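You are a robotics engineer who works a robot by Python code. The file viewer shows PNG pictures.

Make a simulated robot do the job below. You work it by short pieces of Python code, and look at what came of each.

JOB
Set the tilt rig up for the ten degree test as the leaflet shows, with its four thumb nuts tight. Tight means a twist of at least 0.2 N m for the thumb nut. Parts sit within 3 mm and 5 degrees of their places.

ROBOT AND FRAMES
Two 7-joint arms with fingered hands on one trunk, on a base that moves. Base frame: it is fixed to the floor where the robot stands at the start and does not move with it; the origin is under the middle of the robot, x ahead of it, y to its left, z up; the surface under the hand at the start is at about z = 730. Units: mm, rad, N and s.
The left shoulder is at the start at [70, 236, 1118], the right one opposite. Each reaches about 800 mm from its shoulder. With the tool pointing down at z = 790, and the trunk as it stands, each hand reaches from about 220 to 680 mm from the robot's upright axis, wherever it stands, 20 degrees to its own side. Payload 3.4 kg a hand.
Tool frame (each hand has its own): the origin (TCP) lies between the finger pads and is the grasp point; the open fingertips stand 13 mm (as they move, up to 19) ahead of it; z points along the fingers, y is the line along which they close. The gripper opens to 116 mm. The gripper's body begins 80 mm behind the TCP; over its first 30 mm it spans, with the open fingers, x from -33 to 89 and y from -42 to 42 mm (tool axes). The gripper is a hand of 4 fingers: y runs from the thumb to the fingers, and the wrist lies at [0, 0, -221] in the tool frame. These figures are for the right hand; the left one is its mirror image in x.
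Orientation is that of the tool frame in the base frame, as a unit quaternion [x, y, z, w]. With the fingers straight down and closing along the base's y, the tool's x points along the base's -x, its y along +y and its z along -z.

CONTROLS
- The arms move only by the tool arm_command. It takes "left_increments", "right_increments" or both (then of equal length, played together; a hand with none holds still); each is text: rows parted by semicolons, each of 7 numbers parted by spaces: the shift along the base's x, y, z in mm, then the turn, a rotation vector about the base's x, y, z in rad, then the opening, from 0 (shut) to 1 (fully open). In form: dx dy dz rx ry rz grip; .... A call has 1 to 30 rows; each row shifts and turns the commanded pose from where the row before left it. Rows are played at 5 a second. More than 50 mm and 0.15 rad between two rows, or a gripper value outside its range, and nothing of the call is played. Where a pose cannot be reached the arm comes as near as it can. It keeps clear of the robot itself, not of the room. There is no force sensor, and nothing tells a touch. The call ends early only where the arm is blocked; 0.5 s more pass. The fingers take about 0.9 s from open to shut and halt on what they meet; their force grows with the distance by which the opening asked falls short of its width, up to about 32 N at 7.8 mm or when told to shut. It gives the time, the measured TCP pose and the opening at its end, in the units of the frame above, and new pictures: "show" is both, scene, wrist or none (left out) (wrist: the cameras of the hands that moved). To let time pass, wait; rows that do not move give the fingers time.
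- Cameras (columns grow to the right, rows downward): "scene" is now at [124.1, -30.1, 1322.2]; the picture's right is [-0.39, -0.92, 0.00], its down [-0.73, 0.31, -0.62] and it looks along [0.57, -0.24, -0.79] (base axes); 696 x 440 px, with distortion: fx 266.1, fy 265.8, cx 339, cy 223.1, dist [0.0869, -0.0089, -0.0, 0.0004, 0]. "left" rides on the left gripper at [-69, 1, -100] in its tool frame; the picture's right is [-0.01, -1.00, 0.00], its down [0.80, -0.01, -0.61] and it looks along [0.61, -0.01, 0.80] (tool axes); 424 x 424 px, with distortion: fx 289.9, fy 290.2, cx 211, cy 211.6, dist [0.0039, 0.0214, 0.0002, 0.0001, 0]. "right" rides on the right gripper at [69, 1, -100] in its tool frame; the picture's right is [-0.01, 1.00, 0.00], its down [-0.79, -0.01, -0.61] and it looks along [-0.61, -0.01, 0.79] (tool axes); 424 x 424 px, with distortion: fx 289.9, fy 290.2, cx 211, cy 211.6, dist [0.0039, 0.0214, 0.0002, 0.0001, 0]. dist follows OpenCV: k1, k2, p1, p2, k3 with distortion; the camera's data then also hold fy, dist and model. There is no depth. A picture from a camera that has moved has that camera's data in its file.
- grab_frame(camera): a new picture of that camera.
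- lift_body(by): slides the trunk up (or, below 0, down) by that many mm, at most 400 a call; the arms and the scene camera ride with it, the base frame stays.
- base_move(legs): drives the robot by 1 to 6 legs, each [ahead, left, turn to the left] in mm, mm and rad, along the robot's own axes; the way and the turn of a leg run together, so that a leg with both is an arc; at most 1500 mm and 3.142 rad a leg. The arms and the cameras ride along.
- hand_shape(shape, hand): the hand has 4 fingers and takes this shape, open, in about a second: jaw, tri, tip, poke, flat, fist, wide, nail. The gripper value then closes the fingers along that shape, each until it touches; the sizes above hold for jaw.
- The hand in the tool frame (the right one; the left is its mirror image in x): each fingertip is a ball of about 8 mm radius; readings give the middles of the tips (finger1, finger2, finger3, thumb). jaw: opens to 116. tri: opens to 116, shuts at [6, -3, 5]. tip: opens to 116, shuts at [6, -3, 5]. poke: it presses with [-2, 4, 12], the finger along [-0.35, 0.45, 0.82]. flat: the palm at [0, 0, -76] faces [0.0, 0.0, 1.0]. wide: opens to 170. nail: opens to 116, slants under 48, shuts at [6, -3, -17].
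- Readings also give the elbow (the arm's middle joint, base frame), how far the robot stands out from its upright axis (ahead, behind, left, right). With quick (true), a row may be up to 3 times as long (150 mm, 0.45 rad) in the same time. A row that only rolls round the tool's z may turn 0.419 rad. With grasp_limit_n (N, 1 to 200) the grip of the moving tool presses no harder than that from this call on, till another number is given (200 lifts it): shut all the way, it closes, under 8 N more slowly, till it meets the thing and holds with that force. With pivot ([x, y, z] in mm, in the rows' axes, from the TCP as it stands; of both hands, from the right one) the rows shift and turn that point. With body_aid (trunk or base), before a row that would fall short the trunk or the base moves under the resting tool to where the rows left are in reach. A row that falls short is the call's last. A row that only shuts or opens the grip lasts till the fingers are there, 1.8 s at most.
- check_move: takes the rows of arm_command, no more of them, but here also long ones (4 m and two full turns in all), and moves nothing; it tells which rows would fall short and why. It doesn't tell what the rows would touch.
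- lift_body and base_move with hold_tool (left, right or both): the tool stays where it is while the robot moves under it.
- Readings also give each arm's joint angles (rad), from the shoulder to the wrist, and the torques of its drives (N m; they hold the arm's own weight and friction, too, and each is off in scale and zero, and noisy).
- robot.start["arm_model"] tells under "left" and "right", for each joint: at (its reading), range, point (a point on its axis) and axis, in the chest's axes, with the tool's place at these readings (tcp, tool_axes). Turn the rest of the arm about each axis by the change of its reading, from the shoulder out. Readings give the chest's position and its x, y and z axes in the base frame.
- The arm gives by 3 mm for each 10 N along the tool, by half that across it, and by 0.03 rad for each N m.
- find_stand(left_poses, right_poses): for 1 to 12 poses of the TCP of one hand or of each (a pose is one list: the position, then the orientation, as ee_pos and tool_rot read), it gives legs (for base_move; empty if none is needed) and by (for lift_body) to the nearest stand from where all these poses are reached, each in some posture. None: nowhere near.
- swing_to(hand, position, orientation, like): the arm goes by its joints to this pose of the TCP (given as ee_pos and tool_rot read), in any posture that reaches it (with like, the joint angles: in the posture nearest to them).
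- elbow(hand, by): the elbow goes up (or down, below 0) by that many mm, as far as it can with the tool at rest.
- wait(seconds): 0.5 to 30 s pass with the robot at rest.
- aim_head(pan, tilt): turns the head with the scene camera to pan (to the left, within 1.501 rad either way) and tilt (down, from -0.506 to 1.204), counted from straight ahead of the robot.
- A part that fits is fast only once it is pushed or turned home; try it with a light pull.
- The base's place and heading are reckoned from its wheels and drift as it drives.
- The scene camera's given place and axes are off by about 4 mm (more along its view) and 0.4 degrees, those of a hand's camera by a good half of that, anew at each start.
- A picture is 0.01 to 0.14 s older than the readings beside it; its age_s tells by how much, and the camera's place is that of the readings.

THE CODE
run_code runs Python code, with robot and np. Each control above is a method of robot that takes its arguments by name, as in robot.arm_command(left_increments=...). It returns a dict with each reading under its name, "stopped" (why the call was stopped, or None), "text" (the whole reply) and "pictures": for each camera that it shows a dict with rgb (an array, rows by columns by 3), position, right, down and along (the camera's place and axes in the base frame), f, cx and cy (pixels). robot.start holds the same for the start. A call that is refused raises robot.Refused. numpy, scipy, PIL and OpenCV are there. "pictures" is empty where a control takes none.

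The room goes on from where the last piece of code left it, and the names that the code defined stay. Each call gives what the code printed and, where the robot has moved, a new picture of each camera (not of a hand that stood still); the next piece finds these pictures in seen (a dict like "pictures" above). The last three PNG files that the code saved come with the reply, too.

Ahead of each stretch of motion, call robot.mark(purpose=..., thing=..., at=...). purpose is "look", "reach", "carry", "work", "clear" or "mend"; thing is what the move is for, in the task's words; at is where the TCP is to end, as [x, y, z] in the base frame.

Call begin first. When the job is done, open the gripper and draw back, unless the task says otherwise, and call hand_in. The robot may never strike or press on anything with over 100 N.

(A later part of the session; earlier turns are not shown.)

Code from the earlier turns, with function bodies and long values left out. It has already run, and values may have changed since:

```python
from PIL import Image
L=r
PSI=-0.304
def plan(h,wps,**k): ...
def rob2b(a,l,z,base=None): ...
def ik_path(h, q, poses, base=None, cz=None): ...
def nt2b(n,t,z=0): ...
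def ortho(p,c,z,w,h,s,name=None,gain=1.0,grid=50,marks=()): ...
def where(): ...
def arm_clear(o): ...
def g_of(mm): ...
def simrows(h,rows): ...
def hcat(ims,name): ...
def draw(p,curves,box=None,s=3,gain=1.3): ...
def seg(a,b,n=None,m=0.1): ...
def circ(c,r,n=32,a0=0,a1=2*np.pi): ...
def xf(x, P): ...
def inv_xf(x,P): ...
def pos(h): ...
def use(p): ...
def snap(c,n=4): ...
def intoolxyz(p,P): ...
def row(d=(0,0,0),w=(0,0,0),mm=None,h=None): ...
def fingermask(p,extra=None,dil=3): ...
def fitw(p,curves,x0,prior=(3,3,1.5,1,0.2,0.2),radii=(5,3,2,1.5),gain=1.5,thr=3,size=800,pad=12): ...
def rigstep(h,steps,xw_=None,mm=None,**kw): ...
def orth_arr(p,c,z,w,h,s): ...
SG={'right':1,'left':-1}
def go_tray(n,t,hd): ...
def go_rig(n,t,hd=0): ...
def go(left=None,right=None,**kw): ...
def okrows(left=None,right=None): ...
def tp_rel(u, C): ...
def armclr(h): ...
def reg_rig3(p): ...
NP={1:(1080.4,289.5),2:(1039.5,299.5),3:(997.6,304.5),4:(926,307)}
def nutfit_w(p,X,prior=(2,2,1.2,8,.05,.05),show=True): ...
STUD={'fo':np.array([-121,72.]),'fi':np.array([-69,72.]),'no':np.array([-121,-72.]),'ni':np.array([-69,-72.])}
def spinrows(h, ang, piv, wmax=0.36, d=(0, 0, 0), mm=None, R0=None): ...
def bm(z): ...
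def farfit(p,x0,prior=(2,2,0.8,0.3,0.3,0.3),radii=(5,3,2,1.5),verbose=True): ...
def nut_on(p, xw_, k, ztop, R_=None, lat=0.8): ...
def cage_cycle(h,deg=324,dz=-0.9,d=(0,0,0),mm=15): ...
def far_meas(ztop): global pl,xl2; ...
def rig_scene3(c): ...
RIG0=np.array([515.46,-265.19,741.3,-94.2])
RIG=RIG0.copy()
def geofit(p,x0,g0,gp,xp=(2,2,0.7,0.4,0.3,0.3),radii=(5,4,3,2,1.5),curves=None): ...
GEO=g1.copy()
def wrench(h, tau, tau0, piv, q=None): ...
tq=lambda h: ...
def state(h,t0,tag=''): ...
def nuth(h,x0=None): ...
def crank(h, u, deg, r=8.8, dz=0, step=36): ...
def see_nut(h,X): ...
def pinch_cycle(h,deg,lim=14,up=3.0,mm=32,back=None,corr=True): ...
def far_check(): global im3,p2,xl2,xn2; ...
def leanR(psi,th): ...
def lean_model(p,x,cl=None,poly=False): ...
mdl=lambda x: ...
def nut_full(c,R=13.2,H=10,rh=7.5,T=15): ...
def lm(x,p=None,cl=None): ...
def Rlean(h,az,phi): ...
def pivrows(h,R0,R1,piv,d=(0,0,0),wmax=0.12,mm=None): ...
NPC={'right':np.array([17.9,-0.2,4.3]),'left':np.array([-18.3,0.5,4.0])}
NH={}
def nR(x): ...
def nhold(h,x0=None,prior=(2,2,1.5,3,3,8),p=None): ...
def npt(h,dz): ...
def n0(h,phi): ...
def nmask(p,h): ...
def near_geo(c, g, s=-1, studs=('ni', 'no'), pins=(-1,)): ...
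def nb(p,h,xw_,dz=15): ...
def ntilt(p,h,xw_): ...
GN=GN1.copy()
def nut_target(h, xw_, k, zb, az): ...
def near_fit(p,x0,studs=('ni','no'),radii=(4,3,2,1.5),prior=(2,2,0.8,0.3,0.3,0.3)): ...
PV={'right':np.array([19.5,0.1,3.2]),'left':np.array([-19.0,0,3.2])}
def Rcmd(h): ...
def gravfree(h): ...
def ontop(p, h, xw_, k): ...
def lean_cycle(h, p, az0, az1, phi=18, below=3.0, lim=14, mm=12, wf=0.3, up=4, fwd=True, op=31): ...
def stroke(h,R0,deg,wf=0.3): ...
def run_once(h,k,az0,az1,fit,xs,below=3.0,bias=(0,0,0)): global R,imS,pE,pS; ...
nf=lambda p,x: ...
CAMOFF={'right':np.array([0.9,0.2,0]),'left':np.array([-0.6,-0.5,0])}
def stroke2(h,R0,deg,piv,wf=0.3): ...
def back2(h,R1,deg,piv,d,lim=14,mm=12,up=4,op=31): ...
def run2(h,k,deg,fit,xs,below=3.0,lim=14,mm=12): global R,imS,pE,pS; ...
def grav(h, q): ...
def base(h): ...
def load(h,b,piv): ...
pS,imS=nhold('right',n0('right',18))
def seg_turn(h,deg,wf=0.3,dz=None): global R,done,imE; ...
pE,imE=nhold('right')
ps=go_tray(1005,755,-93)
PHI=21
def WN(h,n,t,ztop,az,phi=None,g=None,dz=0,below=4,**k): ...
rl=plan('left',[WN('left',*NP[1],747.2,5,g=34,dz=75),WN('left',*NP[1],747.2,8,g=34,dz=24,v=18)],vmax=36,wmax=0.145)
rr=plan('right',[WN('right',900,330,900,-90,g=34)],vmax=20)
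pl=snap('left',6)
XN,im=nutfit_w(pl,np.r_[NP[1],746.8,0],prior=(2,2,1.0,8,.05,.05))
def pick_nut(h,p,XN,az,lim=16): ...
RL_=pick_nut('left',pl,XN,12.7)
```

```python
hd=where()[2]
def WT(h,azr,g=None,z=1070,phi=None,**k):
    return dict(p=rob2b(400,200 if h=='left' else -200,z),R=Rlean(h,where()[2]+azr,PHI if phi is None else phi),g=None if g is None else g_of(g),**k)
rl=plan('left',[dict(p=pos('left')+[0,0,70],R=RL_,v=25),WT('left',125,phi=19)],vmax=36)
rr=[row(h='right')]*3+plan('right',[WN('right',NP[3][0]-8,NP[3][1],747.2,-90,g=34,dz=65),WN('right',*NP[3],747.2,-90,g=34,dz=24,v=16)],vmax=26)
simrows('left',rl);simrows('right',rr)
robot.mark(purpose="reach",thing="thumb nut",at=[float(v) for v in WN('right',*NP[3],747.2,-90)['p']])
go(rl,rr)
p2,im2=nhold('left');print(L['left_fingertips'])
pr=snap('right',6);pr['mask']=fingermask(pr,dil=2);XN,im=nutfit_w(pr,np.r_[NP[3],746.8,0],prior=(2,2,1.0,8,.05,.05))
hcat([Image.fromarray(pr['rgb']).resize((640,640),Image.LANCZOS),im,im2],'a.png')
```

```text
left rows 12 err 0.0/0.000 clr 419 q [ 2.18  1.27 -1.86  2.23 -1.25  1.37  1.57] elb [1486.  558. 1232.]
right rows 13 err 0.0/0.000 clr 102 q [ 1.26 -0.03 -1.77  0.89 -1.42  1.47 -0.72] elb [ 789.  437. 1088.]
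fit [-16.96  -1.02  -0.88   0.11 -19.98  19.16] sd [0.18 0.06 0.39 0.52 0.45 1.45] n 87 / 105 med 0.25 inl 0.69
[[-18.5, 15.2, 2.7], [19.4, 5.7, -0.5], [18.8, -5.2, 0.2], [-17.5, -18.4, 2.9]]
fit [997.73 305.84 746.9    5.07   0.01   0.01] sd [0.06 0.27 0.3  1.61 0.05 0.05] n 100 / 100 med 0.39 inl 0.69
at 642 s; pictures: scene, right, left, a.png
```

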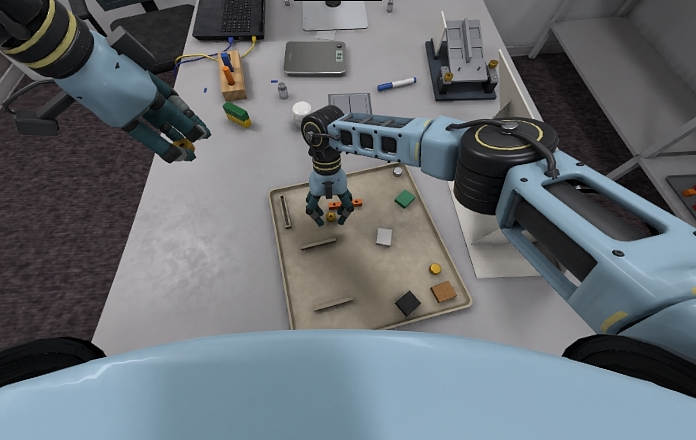

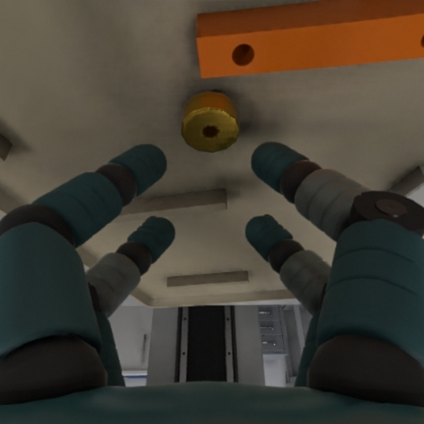

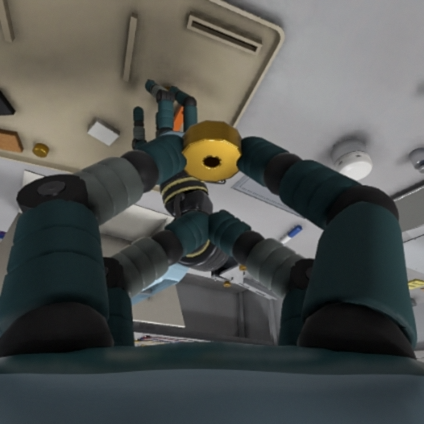

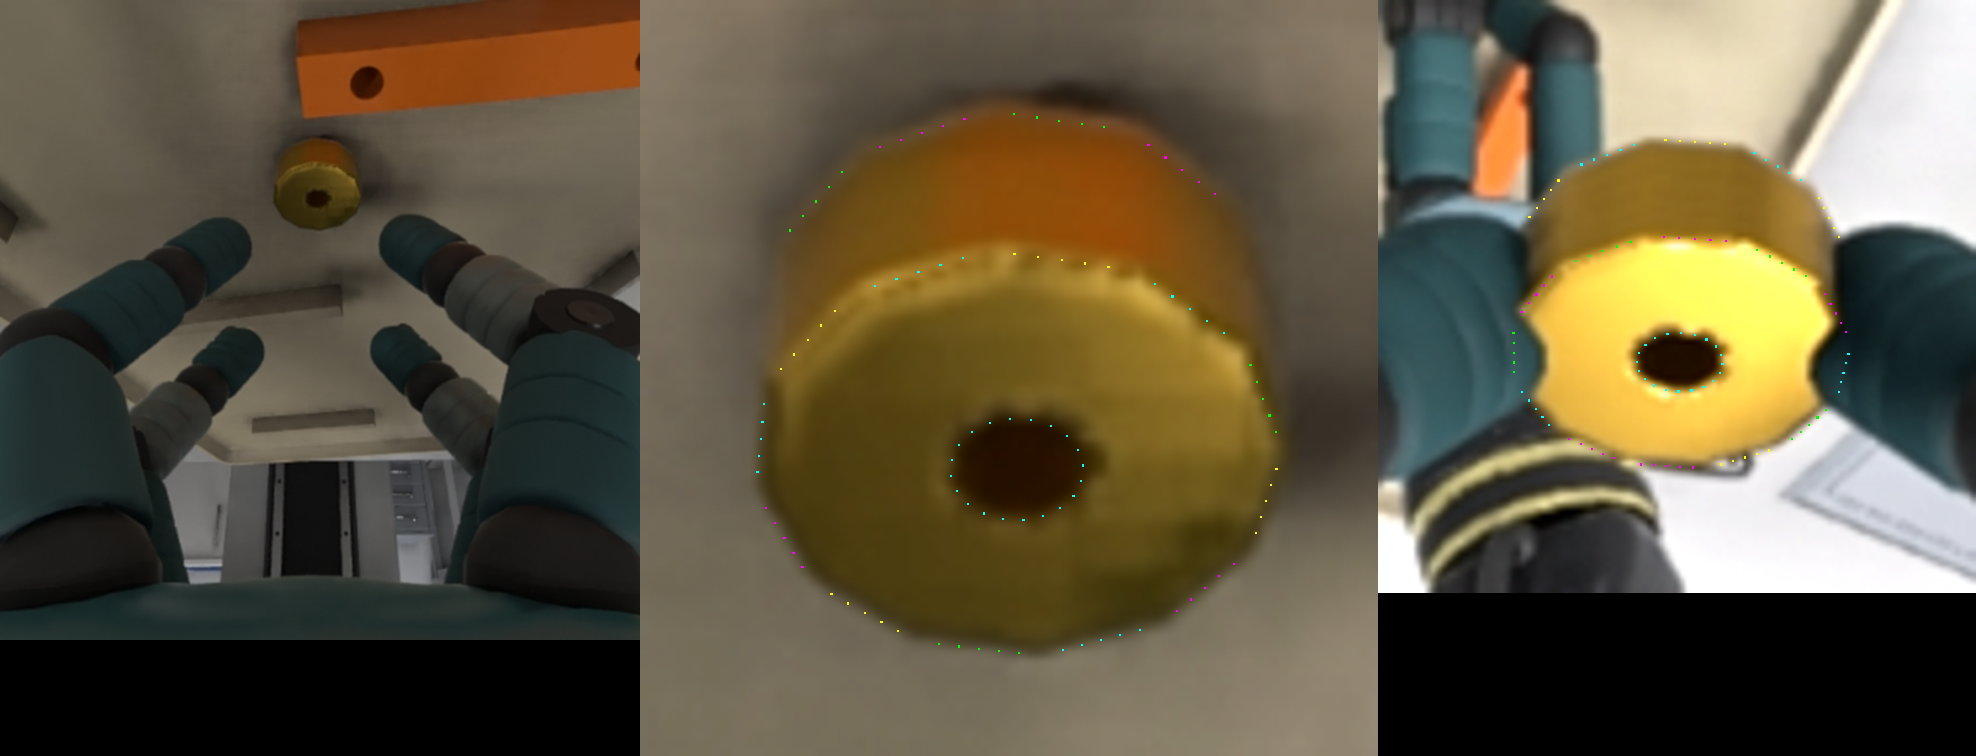

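```python
RR_=pick_nut('right',pr,XN,-99.9)
```

```text
fit [995.67 304.85 747.37   5.23  -0.     0.  ] sd [0.08 0.23 0.21 1.39 0.05 0.05] n 105 / 105 med 0.27 inl 0.81
off [-0.08  0.16  0.48]
fit [16.35 -0.29 -0.96 -0.13 21.98 17.63] sd [0.18 0.06 0.36 0.46 0.41 1.52] n 85 / 100 med 0.19 inl 0.87
[[18.7, 15.7, 4.1], [-18.4, 5.7, -0.1], [-18.9, -6.6, 1.3], [19.3, -16.4, 4.3]]
fit [16.18 -0.11  0.15  0.41 22.53 19.21] sd [0.19 0.07 0.38 0.46 0.37 1.54] n 85 / 100 med 0.23 inl 0.88
[[19.5, 16.3, 3.2], [-18.7, 7.0, 1.0], [-19.5, -7.0, 0.8], [18.5, -17.4, 3.9]]
at 646 s; pictures: scene, right, a.png
```

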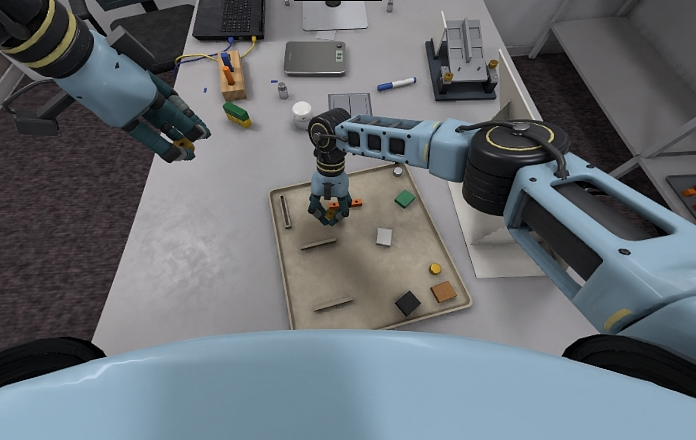

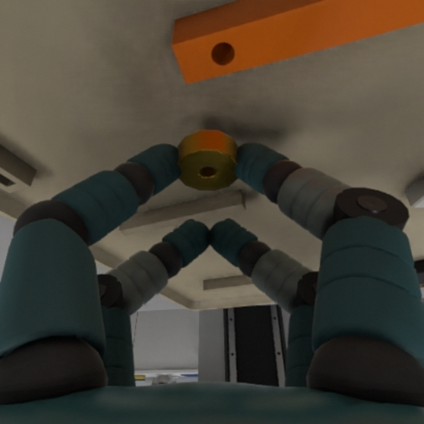

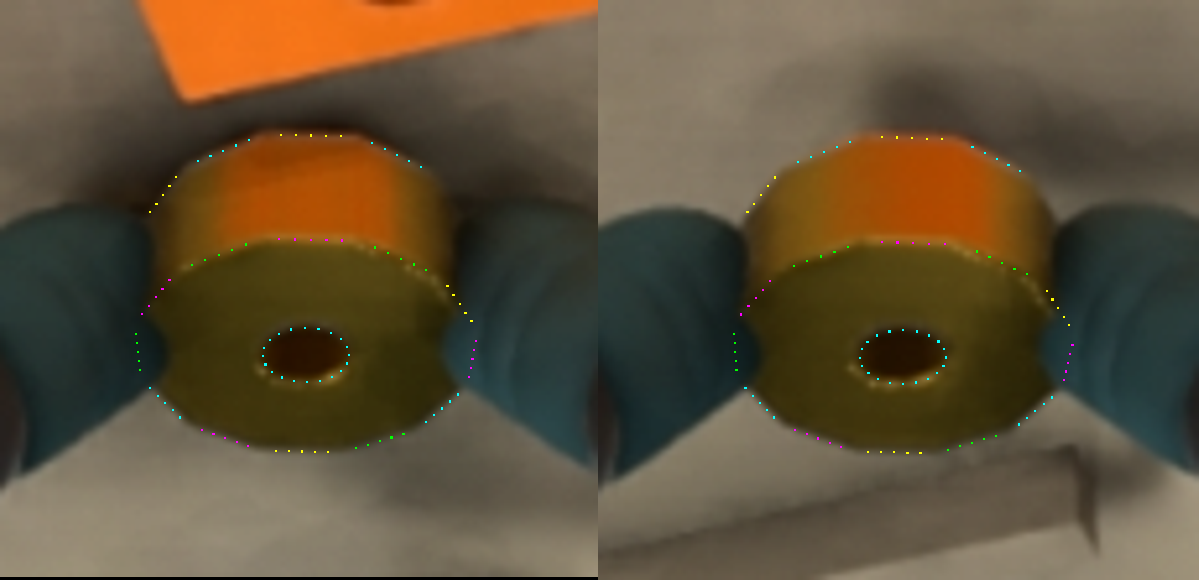

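```python
rr=plan('right',[dict(p=pos('right')+[0,0,70],R=RR_,v=25),WT('right',75,phi=22)],vmax=38);simrows('right',rr)
robot.mark(purpose="carry",thing="thumb nuts",at=[float(v) for v in WT('right',75)['p']])
go(None,rr)
p1,im1=nhold('left');p2,im2=nhold('right');print(L['left_fingertips'],L['right_fingertips'])
ps=snap('scene',6);TREF=orth_arr(ps,(930,360),744,480,480,1.0)
hcat([im1,im2],'a.png')
xw=np.r_[RIG0,0,0]
def stand_b(n,t,hd): p=nt2b(n,t,0);return [p[0],p[1],np.radians(hd)+PSI]
for st in ((70,-200,0),(95,-200,0),(120,-200,0),(95,-240,0),(95,-160,0)):
    for h,k,azs in (('left','fi',np.linspace(190,-100,11)),('right','no',np.linspace(165,-125,11))):
        X=xf(xw,[[*STUD[k],57]])[0];b=stand_b(*st)
        ps_=[(X+[0,0,120]-Rlean(h,azs[0],21).apply(NPC[h]),Rlean(h,azs[0],21))]+[(X-Rlean(h,a,21).apply(NPC[h]),Rlean(h,a,21)) for a in azs]
        o=ik_path(h,L[h+'_joint angles'],ps_,base=b);o=o[len(o)//4:];Q=np.array([s['q'] for s in o])
        print(st,h,'err %.1f'%max(s['ep'] for s in o),'clr %.0f'%arm_clear(o),'min',Q.min(0).round(2),'max',Q.max(0).round(2))
```

```text
right rows 15 err 0.0/0.000 clr 120 q [ 1.9   0.71 -1.64  1.91 -1.33  2.01 -1.69] elb [ 599.  492. 1251.]
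fit [-17.51  -1.38  -0.69  -2.08 -21.1   17.69] sd [0.14 0.05 0.31 0.45 0.36 1.29] n 88 / 105 med 0.11 inl 0.83
fit [16.31 -0.23 -0.38 -0.03 22.96 18.32] sd [0.18 0.06 0.36 0.51 0.39 1.64] n 82 / 100 med 0.23 inl 0.77
[[-18.8, 15.5, 3.4], [19.4, 5.7, -0.5], [18.8, -5.2, 0.2], [-19.2, -17.7, 3.2]] [[19.5, 16.3, 3.2], [-18.4, 6.0, 0.3], [-19.5, -7.0, 0.8], [19.0, -17.4, 4.0]]
(70, -200, 0) left err 32.7 clr 100 min [ 1.13 -0.36 -1.65  0.24 -2.32  1.03 -2.32] max [ 1.26  0.33 -1.47  1.42 -1.49  1.64  2.73]
(70, -200, 0) right err 0.0 clr 126 min [ 1.38 -0.24 -2.15  1.1  -2.07  0.75 -2.52] max [ 1.64  0.23 -1.87  1.8  -1.29  1.54  2.43]
(95, -200, 0) left err 0.0 clr 89 min [ 1.03 -0.28 -1.83  0.41 -2.43  1.08 -2.17] max [ 1.34  0.38 -1.43  1.54 -1.54  1.67  2.75]
(95, -200, 0) right err 0.0 clr 126 min [ 1.39 -0.23 -2.15  1.23 -2.15  0.75 -2.44] max [ 1.65  0.24 -1.89  1.88 -1.3   1.52  2.51]
(120, -200, 0) left err 0.0 clr 77 min [ 0.92 -0.12 -1.82  0.78 -2.55  1.12 -2.07] max [ 1.34  0.42 -1.35  1.64 -1.57  1.68  2.92]
(120, -200, 0) right err 0.0 clr 126 min [ 1.41 -0.24 -2.16  1.34 -2.21  0.75 -2.35] max [ 1.67  0.24 -1.92  1.95 -1.31  1.5   2.58]
(95, -240, 0) left err 0.0 clr 93 min [ 1.01 -0.05 -1.83  0.73 -2.42  1.07 -2.15] max [ 1.36  0.5  -1.41  1.63 -1.53  1.67  2.72]
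(95, -240, 0) right err 0.0 clr 126 min [ 1.38 -0.39 -2.14  1.01 -2.03  0.68 -2.48] max [ 1.63  0.07 -1.9   1.76 -1.25  1.53  2.59]
(95, -160, 0) left err 33.7 clr 86 min [ 1.04 -0.34 -1.88  0.25 -2.46  1.08 -2.24] max [ 1.33  0.25 -1.42  1.42 -1.53  1.69  2.93]
(95, -160, 0) right err 0.0 clr 126 min [ 1.35 -0.08 -2.17  1.4  -2.22  0.83 -2.41] max [ 1.66  0.42 -1.87  1.99 -1.36  1.51  2.4 ]
at 650 s; pictures: scene, right, a.png
```

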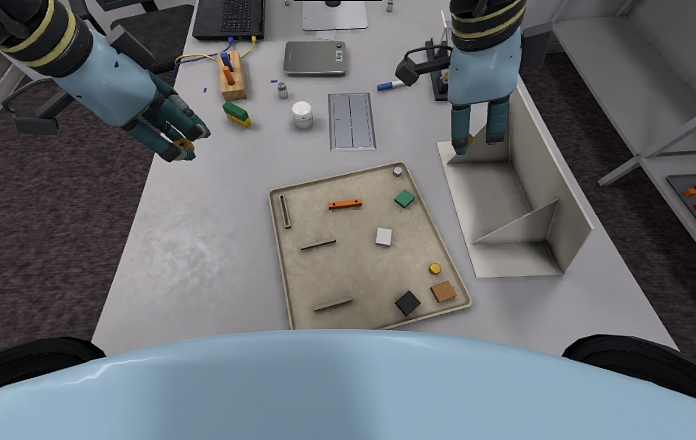

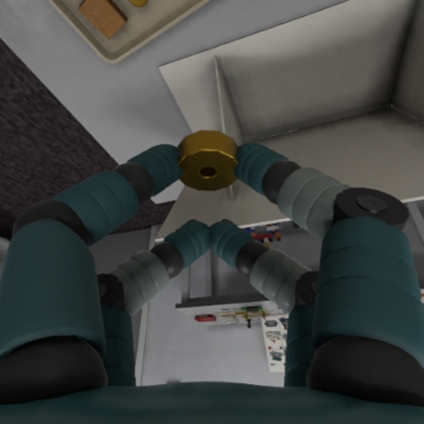

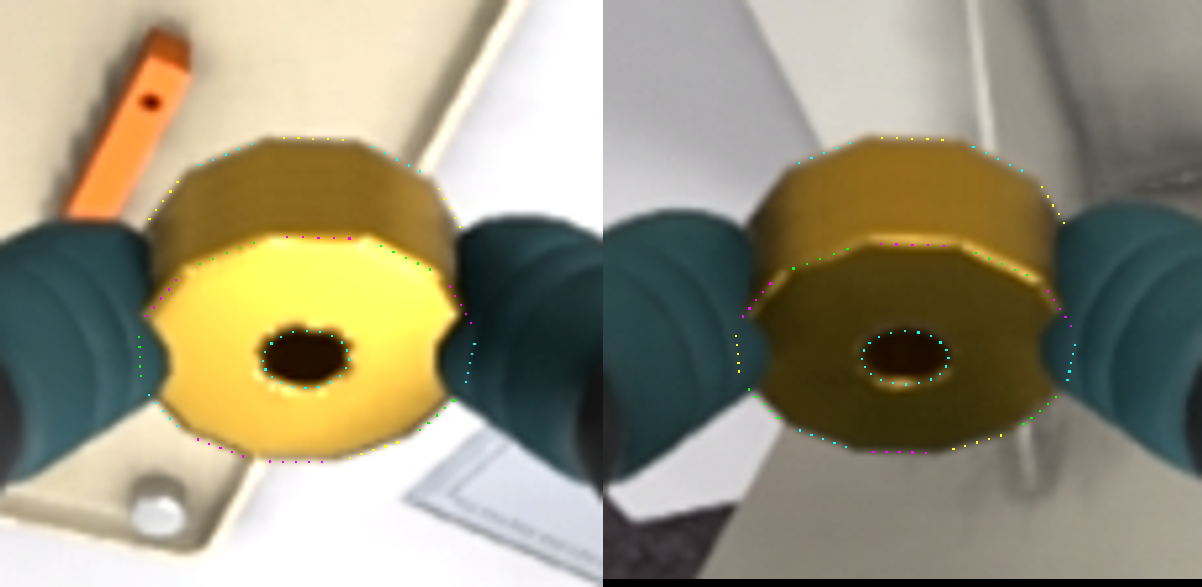

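```python
ps=go_rig(108,-222)
p1,im1=nhold('left');p2,im2=nhold('right');print(L['left_fingertips'],L['right_fingertips'])
im=reg_rig3(ps)
hcat([im,im1,im2],'a.png')
```

```text
fit [-16.93  -1.52  -0.31  -0.75 -20.29 -10.22] sd [0.15 0.05 0.34 0.53 0.41 1.32] n 83 / 100 med 0.1 inl 0.89
fit [16.16 -0.72  0.   -0.44 22.79 18.6 ] sd [0.15 0.05 0.3  0.44 0.31 1.38] n 87 / 105 med 0.14 inl 0.92
[[-18.8, 15.5, 3.4], [19.4, 5.7, -0.5], [18.8, -5.2, 0.2], [-18.7, -18.8, 3.2]] [[19.8, 16.2, 4.3], [-19.2, 6.8, 0.8], [-19.5, -7.0, 0.8], [18.1, -18.0, 3.9]]
match 0.82 1.5
coarse [ 528.13 -234.66  741.3   -95.7 ]
fit [ 539.06 -237.82  741.35  -94.31   -0.     -0.  ] sd [0.2  0.16 0.27 0.11 0.01 0.01] n 138 / 138 med 0.1 inl 0.97
reg PSI -0.4464 ORG [-159.27  120.2     0.  ] res [0. 0. 0.]
robot [ 123.27 -219.15    0.54]
at 661 s; pictures: scene, right, left
```

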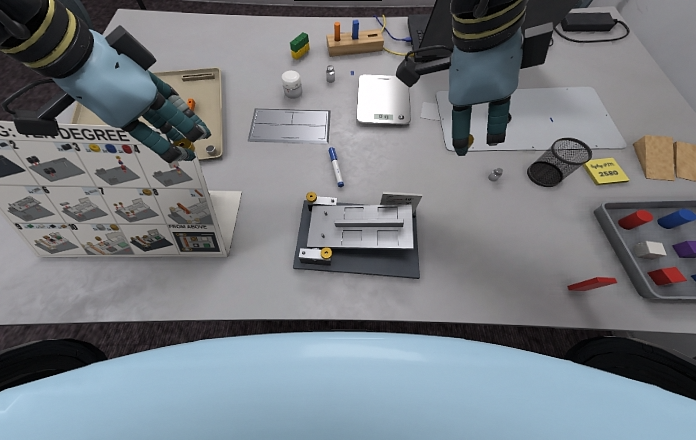

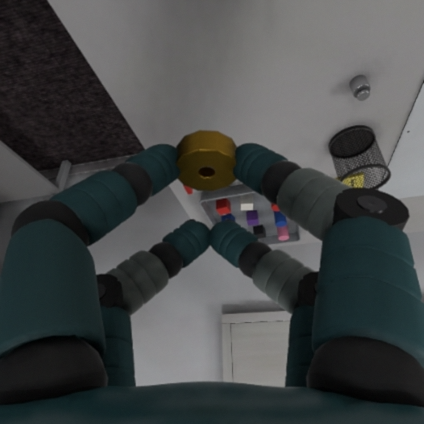

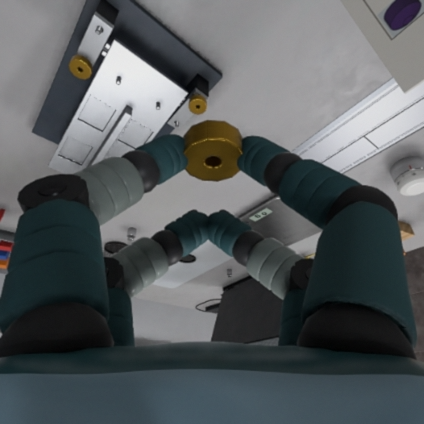

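```python
xw=np.r_[RIG,0,0];AZL=188
P,R=nut_target('left',xw,'fi',69,AZL)
rl=plan('left',[dict(p=P+[0,0,60],R=R,v=36),dict(p=P,R=R,v=16)],wmax=0.145);simrows('left',rl)
robot.mark(purpose="carry",thing="thumb nut",at=[float(v) for v in P-[0,0,21]])
go(rl)
pl,im1=nhold('left');nmask(pl,'left')
def far_geo(c,g,studs=('fi',),nut=True):
    out=near_geo(c,g,1,studs)
    if nut:
        X=np.array([*STUD['fo'],58.5]);an=np.arctan2(c[1]-X[1],c[0]-X[0]);out+=[circ(X,3.25,12),circ(X,12.75,14,an+np.pi-1.4,an+np.pi+1.4)]
    return out
GF=np.r_[GN[:4],GEO[4:11]]
GF1,xl_,im=geofit(pl,xw,GF,np.array([0.7,1,0.5,0.4, 1,1.0,0.2,1.0, 0.5,0.5,0.4]),xp=(2,2,0.8,0.4,0.3,0.3),curves=far_geo,radii=(6,4,3,2,1.5))
print(nb(pl,'left',xl_),ntilt(pl,'left',xl_),'stud',-69+GF1[8],72+GF1[9])
hcat([im,draw(pl,[xf(xl_,C) for C in far_geo(inv_xf(xl_,pl['position']),GF1)],np.array([175,75,250,135]),9,1.2)],'a.png')
```

```text
left rows 13 err 0.0/0.000 clr 78 q [ 0.97  0.28 -1.34  1.64 -2.49  1.59  2.96] elb [ 418.   69. 1032.]
fit [-16.98  -1.34  -1.07  -0.54 -21.24  19.67] sd [0.15 0.07 0.33 0.56 0.39 1.4 ] n 88 / 105 med 0.21 inl 0.81
fit [  -1.16    1.38   -1.05   -0.37    0.31   -0.28   -0.33   -0.17   -0.06    0.33    1.69  515.46 -265.14  741.33  -94.51   -0.1    -0.15] sd [0.3  0.28 0.45 0.14 0.22 0.18 0.19 0.19 0.21 0.29 0.34 0.28 0.27 0.39 0.13 0.15 0.11] n 171 / 378 med 0.12 inl 0.89
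[-67.22  70.35  70.01] [0.07 1.02] stud -69.05710395131503 72.32920398184342
at 665 s; pictures: scene, left, a.png
```

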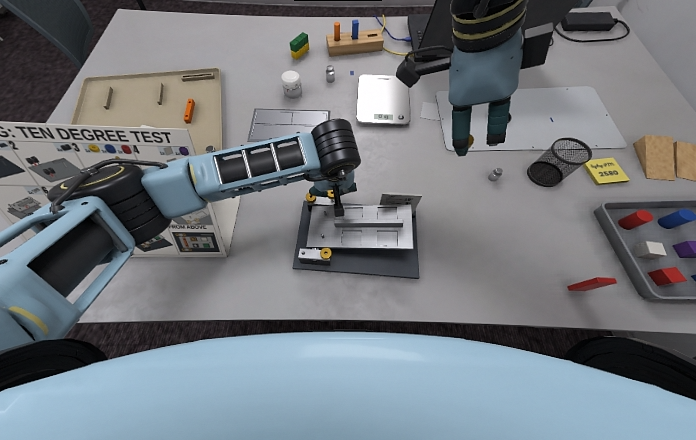

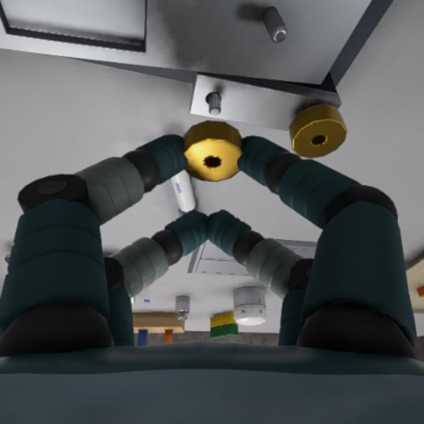

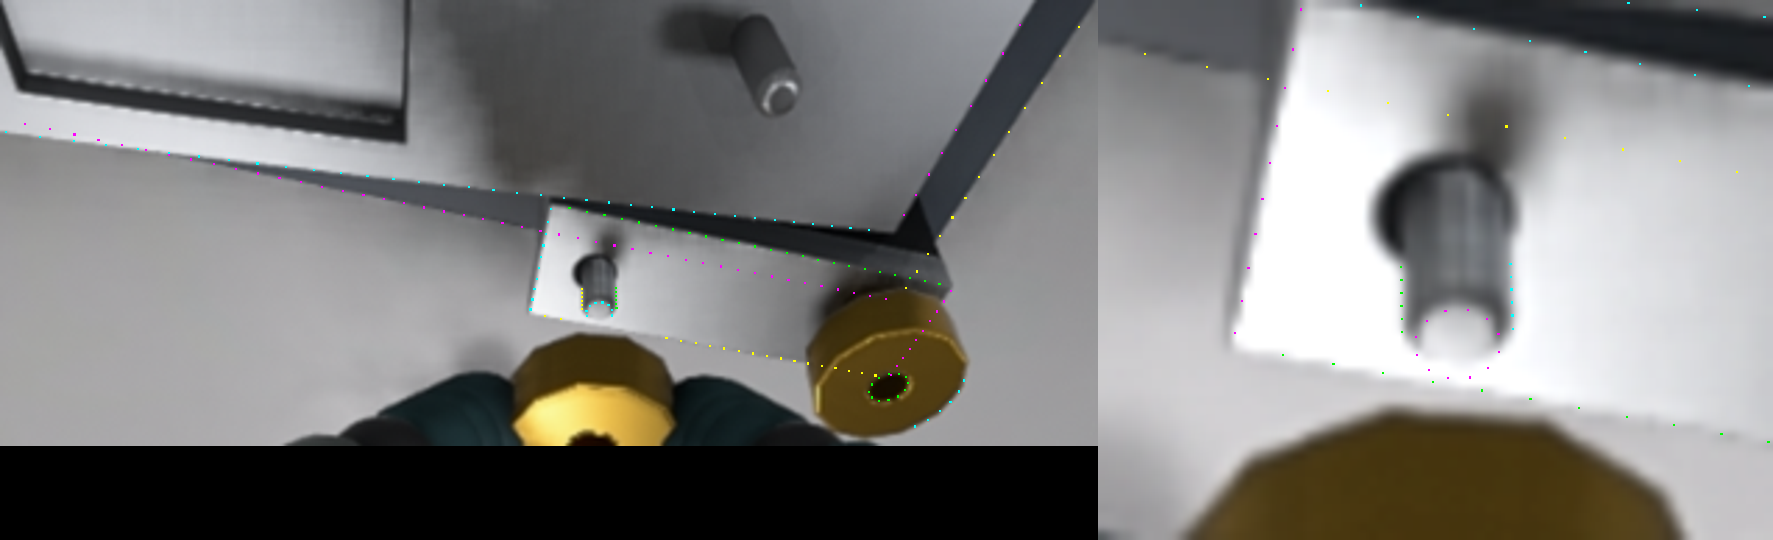

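```python
GF=GF1.copy();STUD['fi']=np.array([-69+GF[8],72+GF[9]]);AZL=182
NH['left'][:3]+=[0.25,0,0.55]
def far_fit(p,x0,studs=(),radii=(5,3,2,1.5),prior=(2,2,0.8,0.3,0.3,0.3)):
    cs=far_geo(inv_xf(x0,p['position']),GF,studs=studs);return fitw(p,lambda c:cs,x0,prior=prior,radii=radii,size=900,gain=1.1)
use(pl);P,R=nut_target('left',xl_,'fi',55,AZL)
go(plan('left',[dict(p=P,R=R,v=6)]))
pl,im1=nhold('left');nmask(pl,'left');xl_,im=far_fit(pl,xl_)
print(nb(pl,'left',xl_),ntilt(pl,'left',xl_),STUD['fi'],L['left_fingertips'],L['left_joint angles'],armclr('left'))
hcat([im,im1],'a.png')
```

```text
fit [-16.84  -1.25  -1.14   0.01 -22.12  18.74] sd [0.17 0.07 0.37 0.54 0.37 1.59] n 91 / 105 med 0.33 inl 0.73
fit [ 515.01 -264.16  741.63  -94.49   -1.44    0.06] sd [0.26 0.13 0.36 0.1  0.09 0.12] n 141 / 354 med 0.3 inl 0.66
[-69.46  72.25  55.95] [ 0.04 -0.52] [-69.06  72.33] [[-18.8, 15.5, 3.4], [19.4, 5.7, -0.5], [18.8, -5.2, 0.2], [-18.7, -18.8, 3.2]] [0.998, 0.33, -1.419, 1.672, -2.477, 1.492, 2.916] 124
at 666 s; pictures: scene, left, a.png
```

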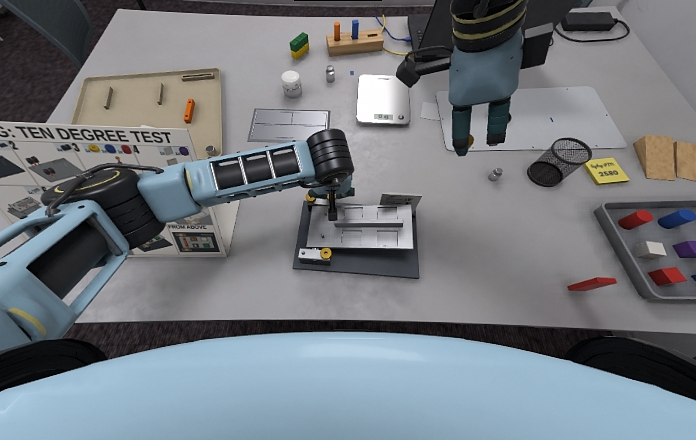

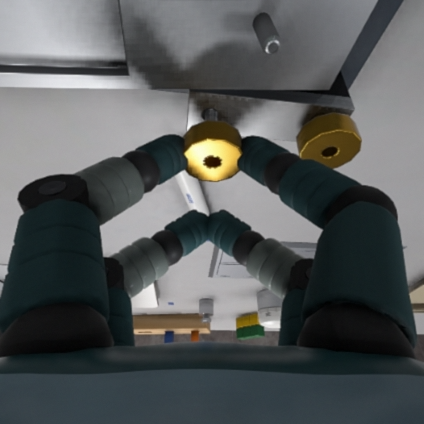

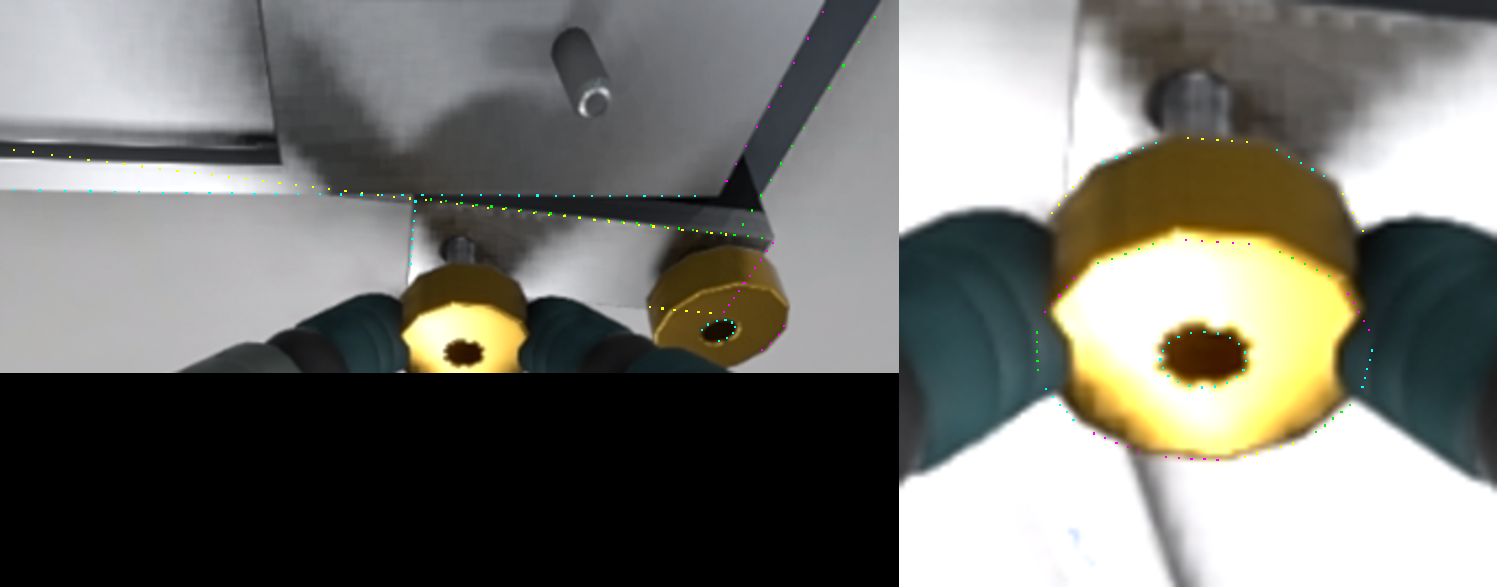

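```python
def pin_curves(c,U,s):
    b=tp_rel(U,[[17.5+GEO[11],s*30+GEO[12],0]])[0];t=tp_rel(U,[[17.5+GEO[11],s*30+GEO[12],13.2]])[0];v=np.cross(t-b,c-b);v/=np.linalg.norm(v);an=np.arctan2(c[1]-b[1],c[0]-b[0])
    return [seg(b+k*3*v,t+k*3*v,8,0.15) for k in(1,-1)]+[tp_rel(U,circ([17.5+GEO[11],s*30+GEO[12],0],3,8,an-1.1,an+1.1)),tp_rel(U,circ([17.5+GEO[11],s*30+GEO[12],12.5],3,8,an+np.pi-1.1,an+np.pi+1.1))]
def far_geo2(c,g,studs=()):
    o=far_geo(c,g,studs);k=7+3*len(studs);del o[k]
    return o+pin_curves(c,np.array([-95+g[0],g[1],31.3+g[2],10,g[3],0]),1)
def far_fit(p,x0,studs=(),radii=(5,3,2,1.5),prior=(2,2,0.8,0.3,0.25,0.25)):
    x0=np.r_[x0[:4],-0.1,-0.15];cs=far_geo2(inv_xf(x0,p['position']),GF,studs=studs);return fitw(p,lambda c:cs,x0,prior=prior,radii=radii,size=900,gain=1.1)
xl_,im=far_fit(pl,xl_)
NH['left']=np.array([-16.85,-1.3,-0.45,-0.4,-20.8,19])
print(nb(pl,'left',xl_),ntilt(pl,'left',xl_),STUD['fi'])
hcat([im],'a.png')
```

```text
fit [ 515.67 -264.9   741.26  -94.36   -0.12   -0.04] sd [0.23 0.08 0.29 0.06 0.14 0.06] n 136 / 316 med 0.18 inl 0.86
[-69.89  73.57  54.12] [-0.1  -0.56] [-69.06  72.33]
at 666 s; pictures: a.png
```

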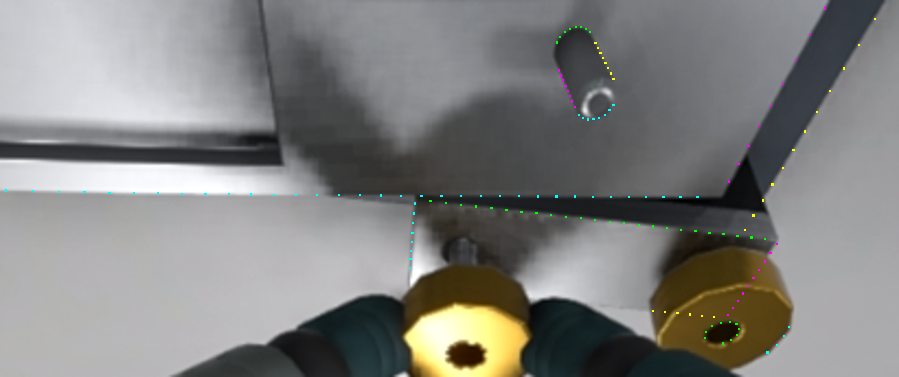

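```python
b0=base('left')
rigstep('left',[(0.7,-0.9,-0.5),(0,0,-1.8),(0,0,-1.8)],xw_=xl_)
pl,im1=nhold('left');nmask(pl,'left');xl_,im=far_fit(pl,xl_)
print(nb(pl,'left',xl_),ntilt(pl,'left',xl_),load('left',b0,PV['left']),L['left_fingertips'])
hcat([im,im1],'a.png')
```

```text
fit [-17.14  -1.58  -1.57  -2.02 -22.29  -8.74] sd [0.2  0.08 0.41 0.62 0.37 1.68] n 84 / 100 med 0.31 inl 0.64
fit [ 515.67 -264.83  741.47  -94.37   -0.2    -0.07] sd [0.22 0.08 0.27 0.06 0.14 0.06] n 121 / 316 med 0.16 inl 0.9
[-68.77  71.48  50.49] [-1.86  0.66] (array([0.1, 0.3, 0.5]), 0.036) [[-18.8, 15.5, 3.4], [19.4, 5.7, -0.5], [18.8, -5.2, 0.2], [-18.7, -18.8, 3.2]]
at 668 s; pictures: scene, left, a.png
```

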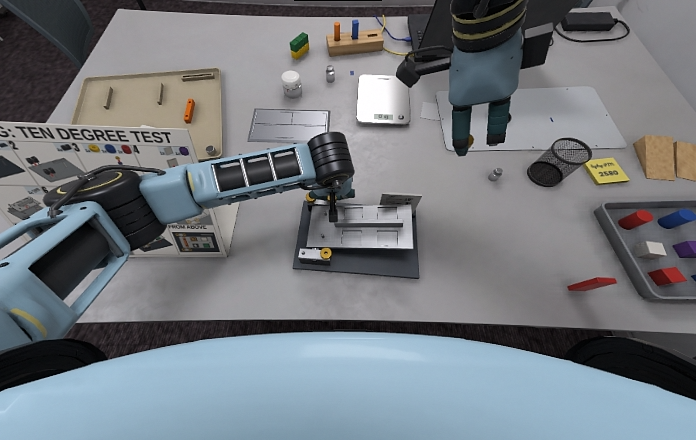

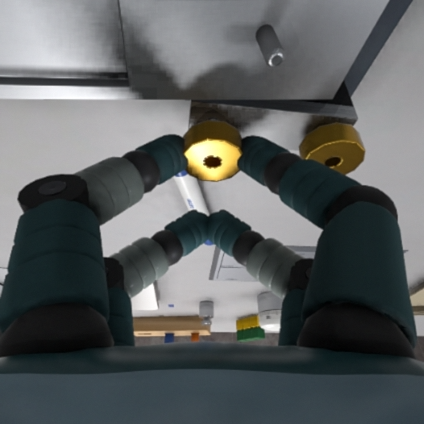

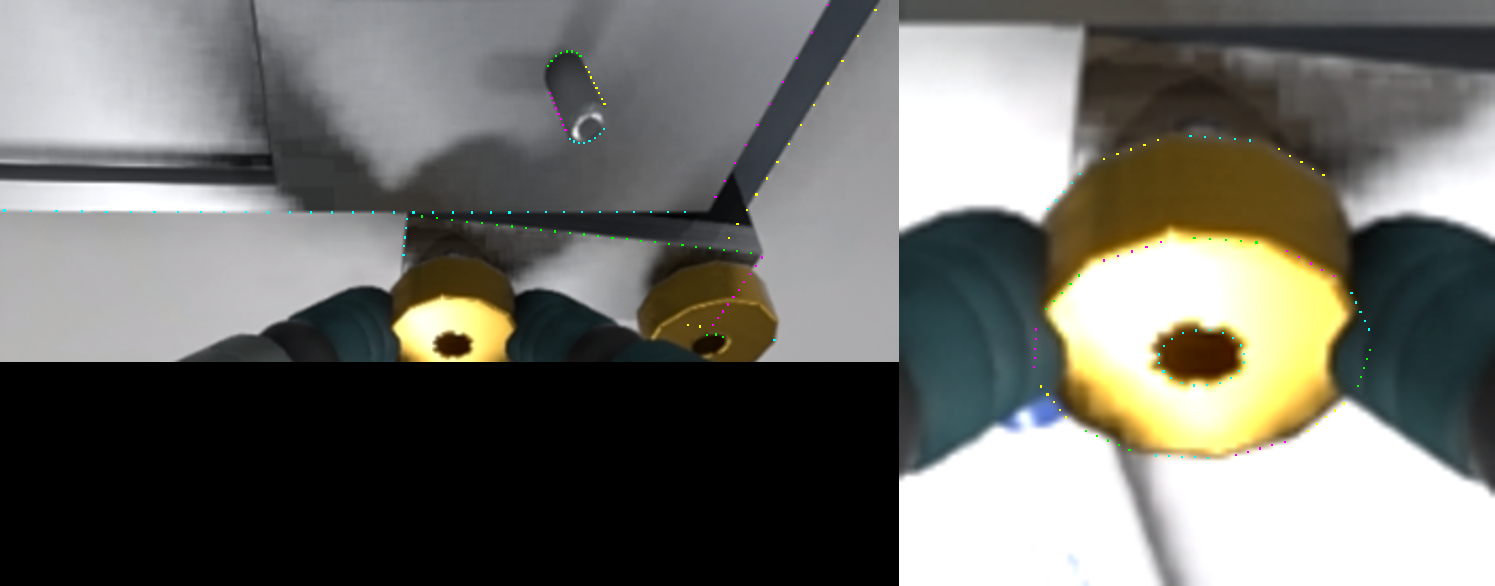

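```python
rigstep('left',[(0,0,-1.8),(0,0,-1.7)],xw_=xl_)
pl,im1=nhold('left');nmask(pl,'left');xl_,im=far_fit(pl,xl_)
print(nb(pl,'left',xl_),ontop(pl,'left',xl_,'fi'),ntilt(pl,'left',xl_),load('left',b0,PV['left']),L['left_fingertips'])
hcat([im,im1],'a.png')
_=nhold('right')
R_=Rcmd('left');rows=spinrows('left',np.radians(282),npt('left',3),0.3,R0=R);okrows(rows);o=simrows('left',rows)
```

```text
fit [-17.19  -1.59  -2.17  -1.42 -22.67  -5.99] sd [0.2  0.08 0.42 0.6  0.38 1.68] n 82 / 100 med 0.32 inl 0.66
fit [ 515.13 -264.59  741.07  -94.24   -0.17   -0.05] sd [0.21 0.08 0.25 0.06 0.14 0.06] n 115 / 316 med 0.14 inl 0.9
[-69.16  70.97  48.91] [-69.63  72.25  63.04] [-1.3   1.03] (array([-0.8,  1. ,  1.5]), 0.059) [[-18.8, 15.5, 3.4], [19.4, 5.7, -0.5], [18.8, -5.2, 0.2], [-18.7, -18.8, 3.2]]
fit [16.21 -0.31  0.33  1.13 23.36 -9.82] sd [0.18 0.06 0.35 0.46 0.34 1.49] n 83 / 100 med 0.18 inl 0.89
left rows 18 err 0.0/0.000 clr 79 q [ 1.37  0.01 -1.86  1.2  -1.83  1.56 -2.05] elb [ 459.   -5. 1118.]
at 669 s; pictures: scene, a.png
```

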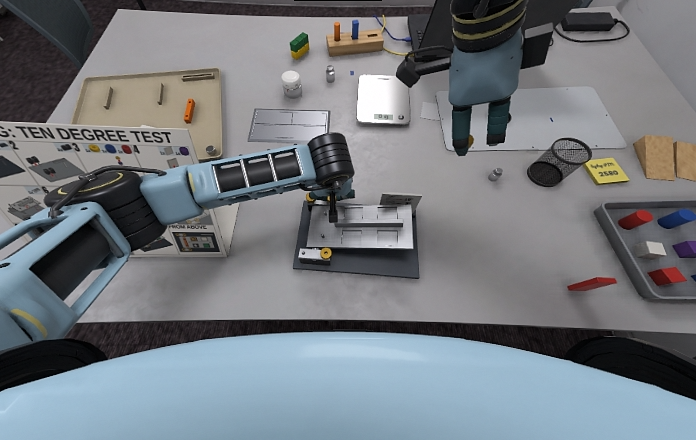

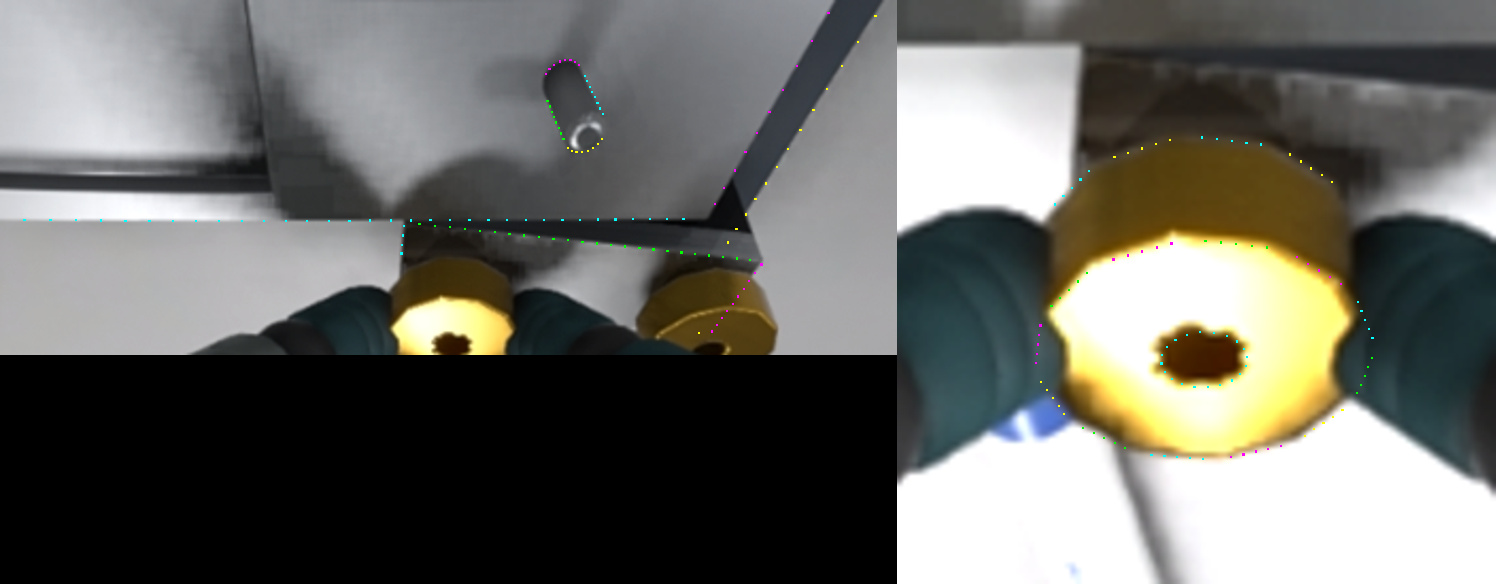

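```python
def snap_axis(p,h,xw_,k):
    Y=ontop(p,h,xw_,k);NH[h][:3]=intoolxyz(p,xf(xw_,[Y])[0]);NH[h][3]=0;return Y
snap_axis(pl,'left',xl_,'fi');NH['left'][4]=-21;print(NH['left'])
piv=npt('left',3)+CAMOFF['left'];d_fix=R.apply(npt('left',3)-NPC['left']);done=0
robot.mark(purpose="work",thing="thumb nut",at=[float(v) for v in pos('left')])
M,s=seg_turn('left',140,0.27,-1.2);ia=imE
if np.abs(load('left',b0,piv)[0]).max()<9: M,s=seg_turn('left',142,0.28,-0.5)
print(L['left_joint angles'],armclr('left'))
hcat([ia,imE],'a.png')
```

```text
[-16.56  -1.6   -0.99   0.   -21.    -5.99]
fit [-16.67  -2.14  -1.18  -0.46 -20.97  20.32] sd [0.17 0.06 0.4  0.58 0.57 1.64] n 83 / 105 med 0.17 inl 0.8
  turned 140 F [-0.4  3.2  1. ] twist 0.086 j7 0.26 slip -3.7 [[-19.0, 14.6, 3.5], [19.4, 5.7, -0.5], [18.8, -5.2, 0.2], [-17.6, -19.4, 3.7]]
fit [-16.27  -0.49  -1.41   0.64 -22.45  18.98] sd [0.24 0.06 0.47 0.47 0.45 1.74] n 85 / 100 med 0.25 inl 0.69
  turned 282 F [-1.6  0.8  3.5] twist 0.08 j7 0.18 slip -1.3 [[-18.4, 15.7, 2.4], [19.4, 5.7, -0.5], [18.8, -5.2, 0.2], [-19.2, -18.3, 2.6]]
[1.381, 0.012, -1.861, 1.211, -1.829, 1.567, -2.051] 149
at 674 s; pictures: scene, left, a.png
```

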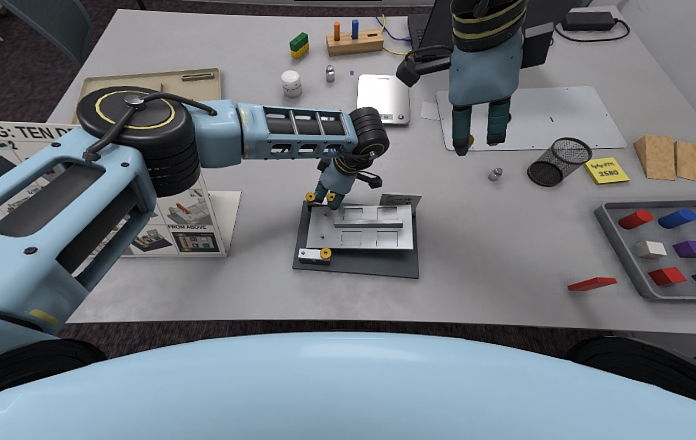

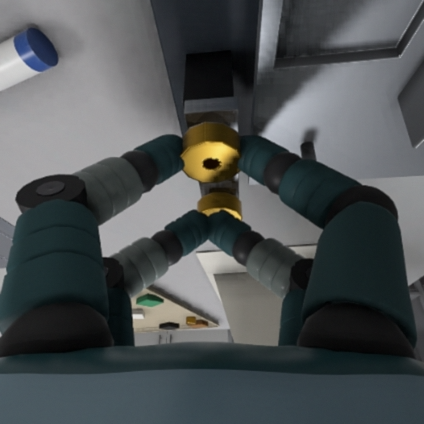

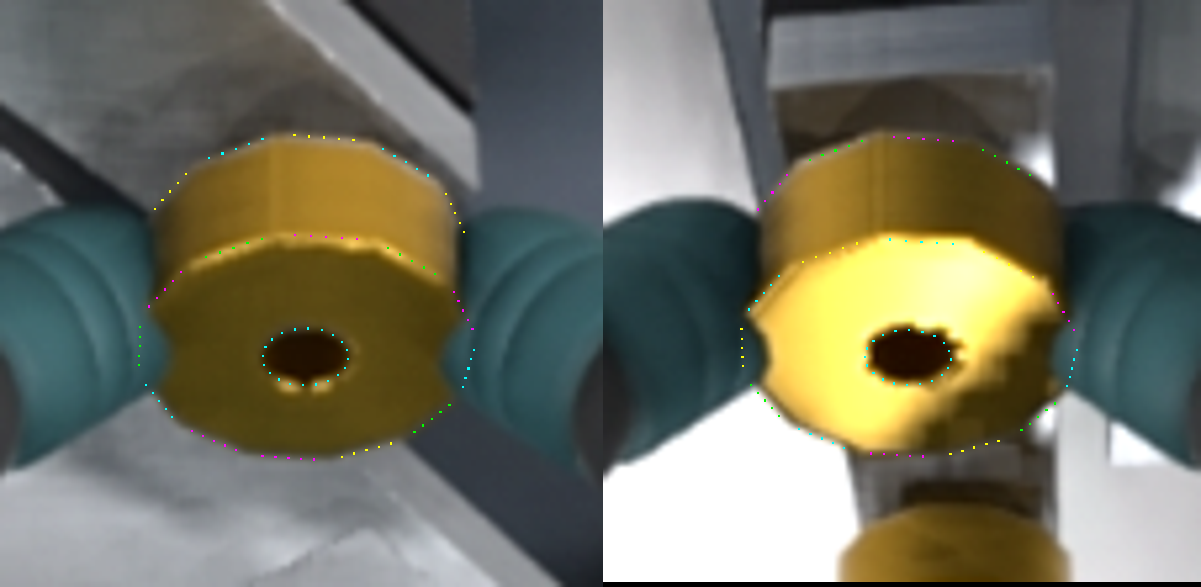

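```python
def regrip(h,k,deg,fit,xs,lim=14,mm=12,below=3.0,extra=0,gain=0.8):
    global R,piv,d_fix,done,b0,imS,pS
    R=back2(h,R,deg,piv,d_fix*gain+[0,0,extra],lim=lim,mm=mm,up=4.5)
    pS,imS=nhold(h,n0(h,PHI));nmask(pS,h);xs,im=fit(pS,xs);Y=snap_axis(pS,h,xs,k);NH[h][4]=SG[h]*PHI
    b0=base(h);piv=npt(h,3)+CAMOFF[h];d_fix=R.apply(npt(h,below)-NPC[h]);done=0
    print('top',Y,'grip off',(npt(h,3)-NPC[h]).round(1),'q7',L[h+'_joint angles'][6],'clock',L['clock']);return xs,Y[2]
xl_,top=regrip('left','fi',282,far_fit,xl_,extra=0.9)
_=nhold('right')
hcat([imS],'a.png')
```

```text
fit [-17.11   0.07  -1.92  -0.05 -22.93   0.54] sd [0.2  0.08 0.41 0.52 0.35 1.62] n 86 / 100 med 0.31 inl 0.71
code23:35: RuntimeWarning: invalid value encountered in cast
  ij=np.clip(np.round(uv).astype(int),0,[p['mask'].shape[1]-1,p['mask'].shape[0]-1]);w=w*(~p['mask'][ij[:,1],ij[:,0]])
fit [ 513.73 -264.89  740.62  -94.41   -0.21    0.  ] sd [0.22 0.08 0.26 0.07 0.15 0.06] n 98 / 316 med 0.15 inl 0.84
top [-69.14  72.32  63.72] grip off [-0.1 -0.4 -3.4] q7 2.936 clock 678.6
fit [16.29 -1.64  0.37 -1.75 23.41 18.58] sd [0.18 0.06 0.35 0.47 0.33 1.56] n 82 / 100 med 0.17 inl 0.87
at 679 s; pictures: scene, left, a.png
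```

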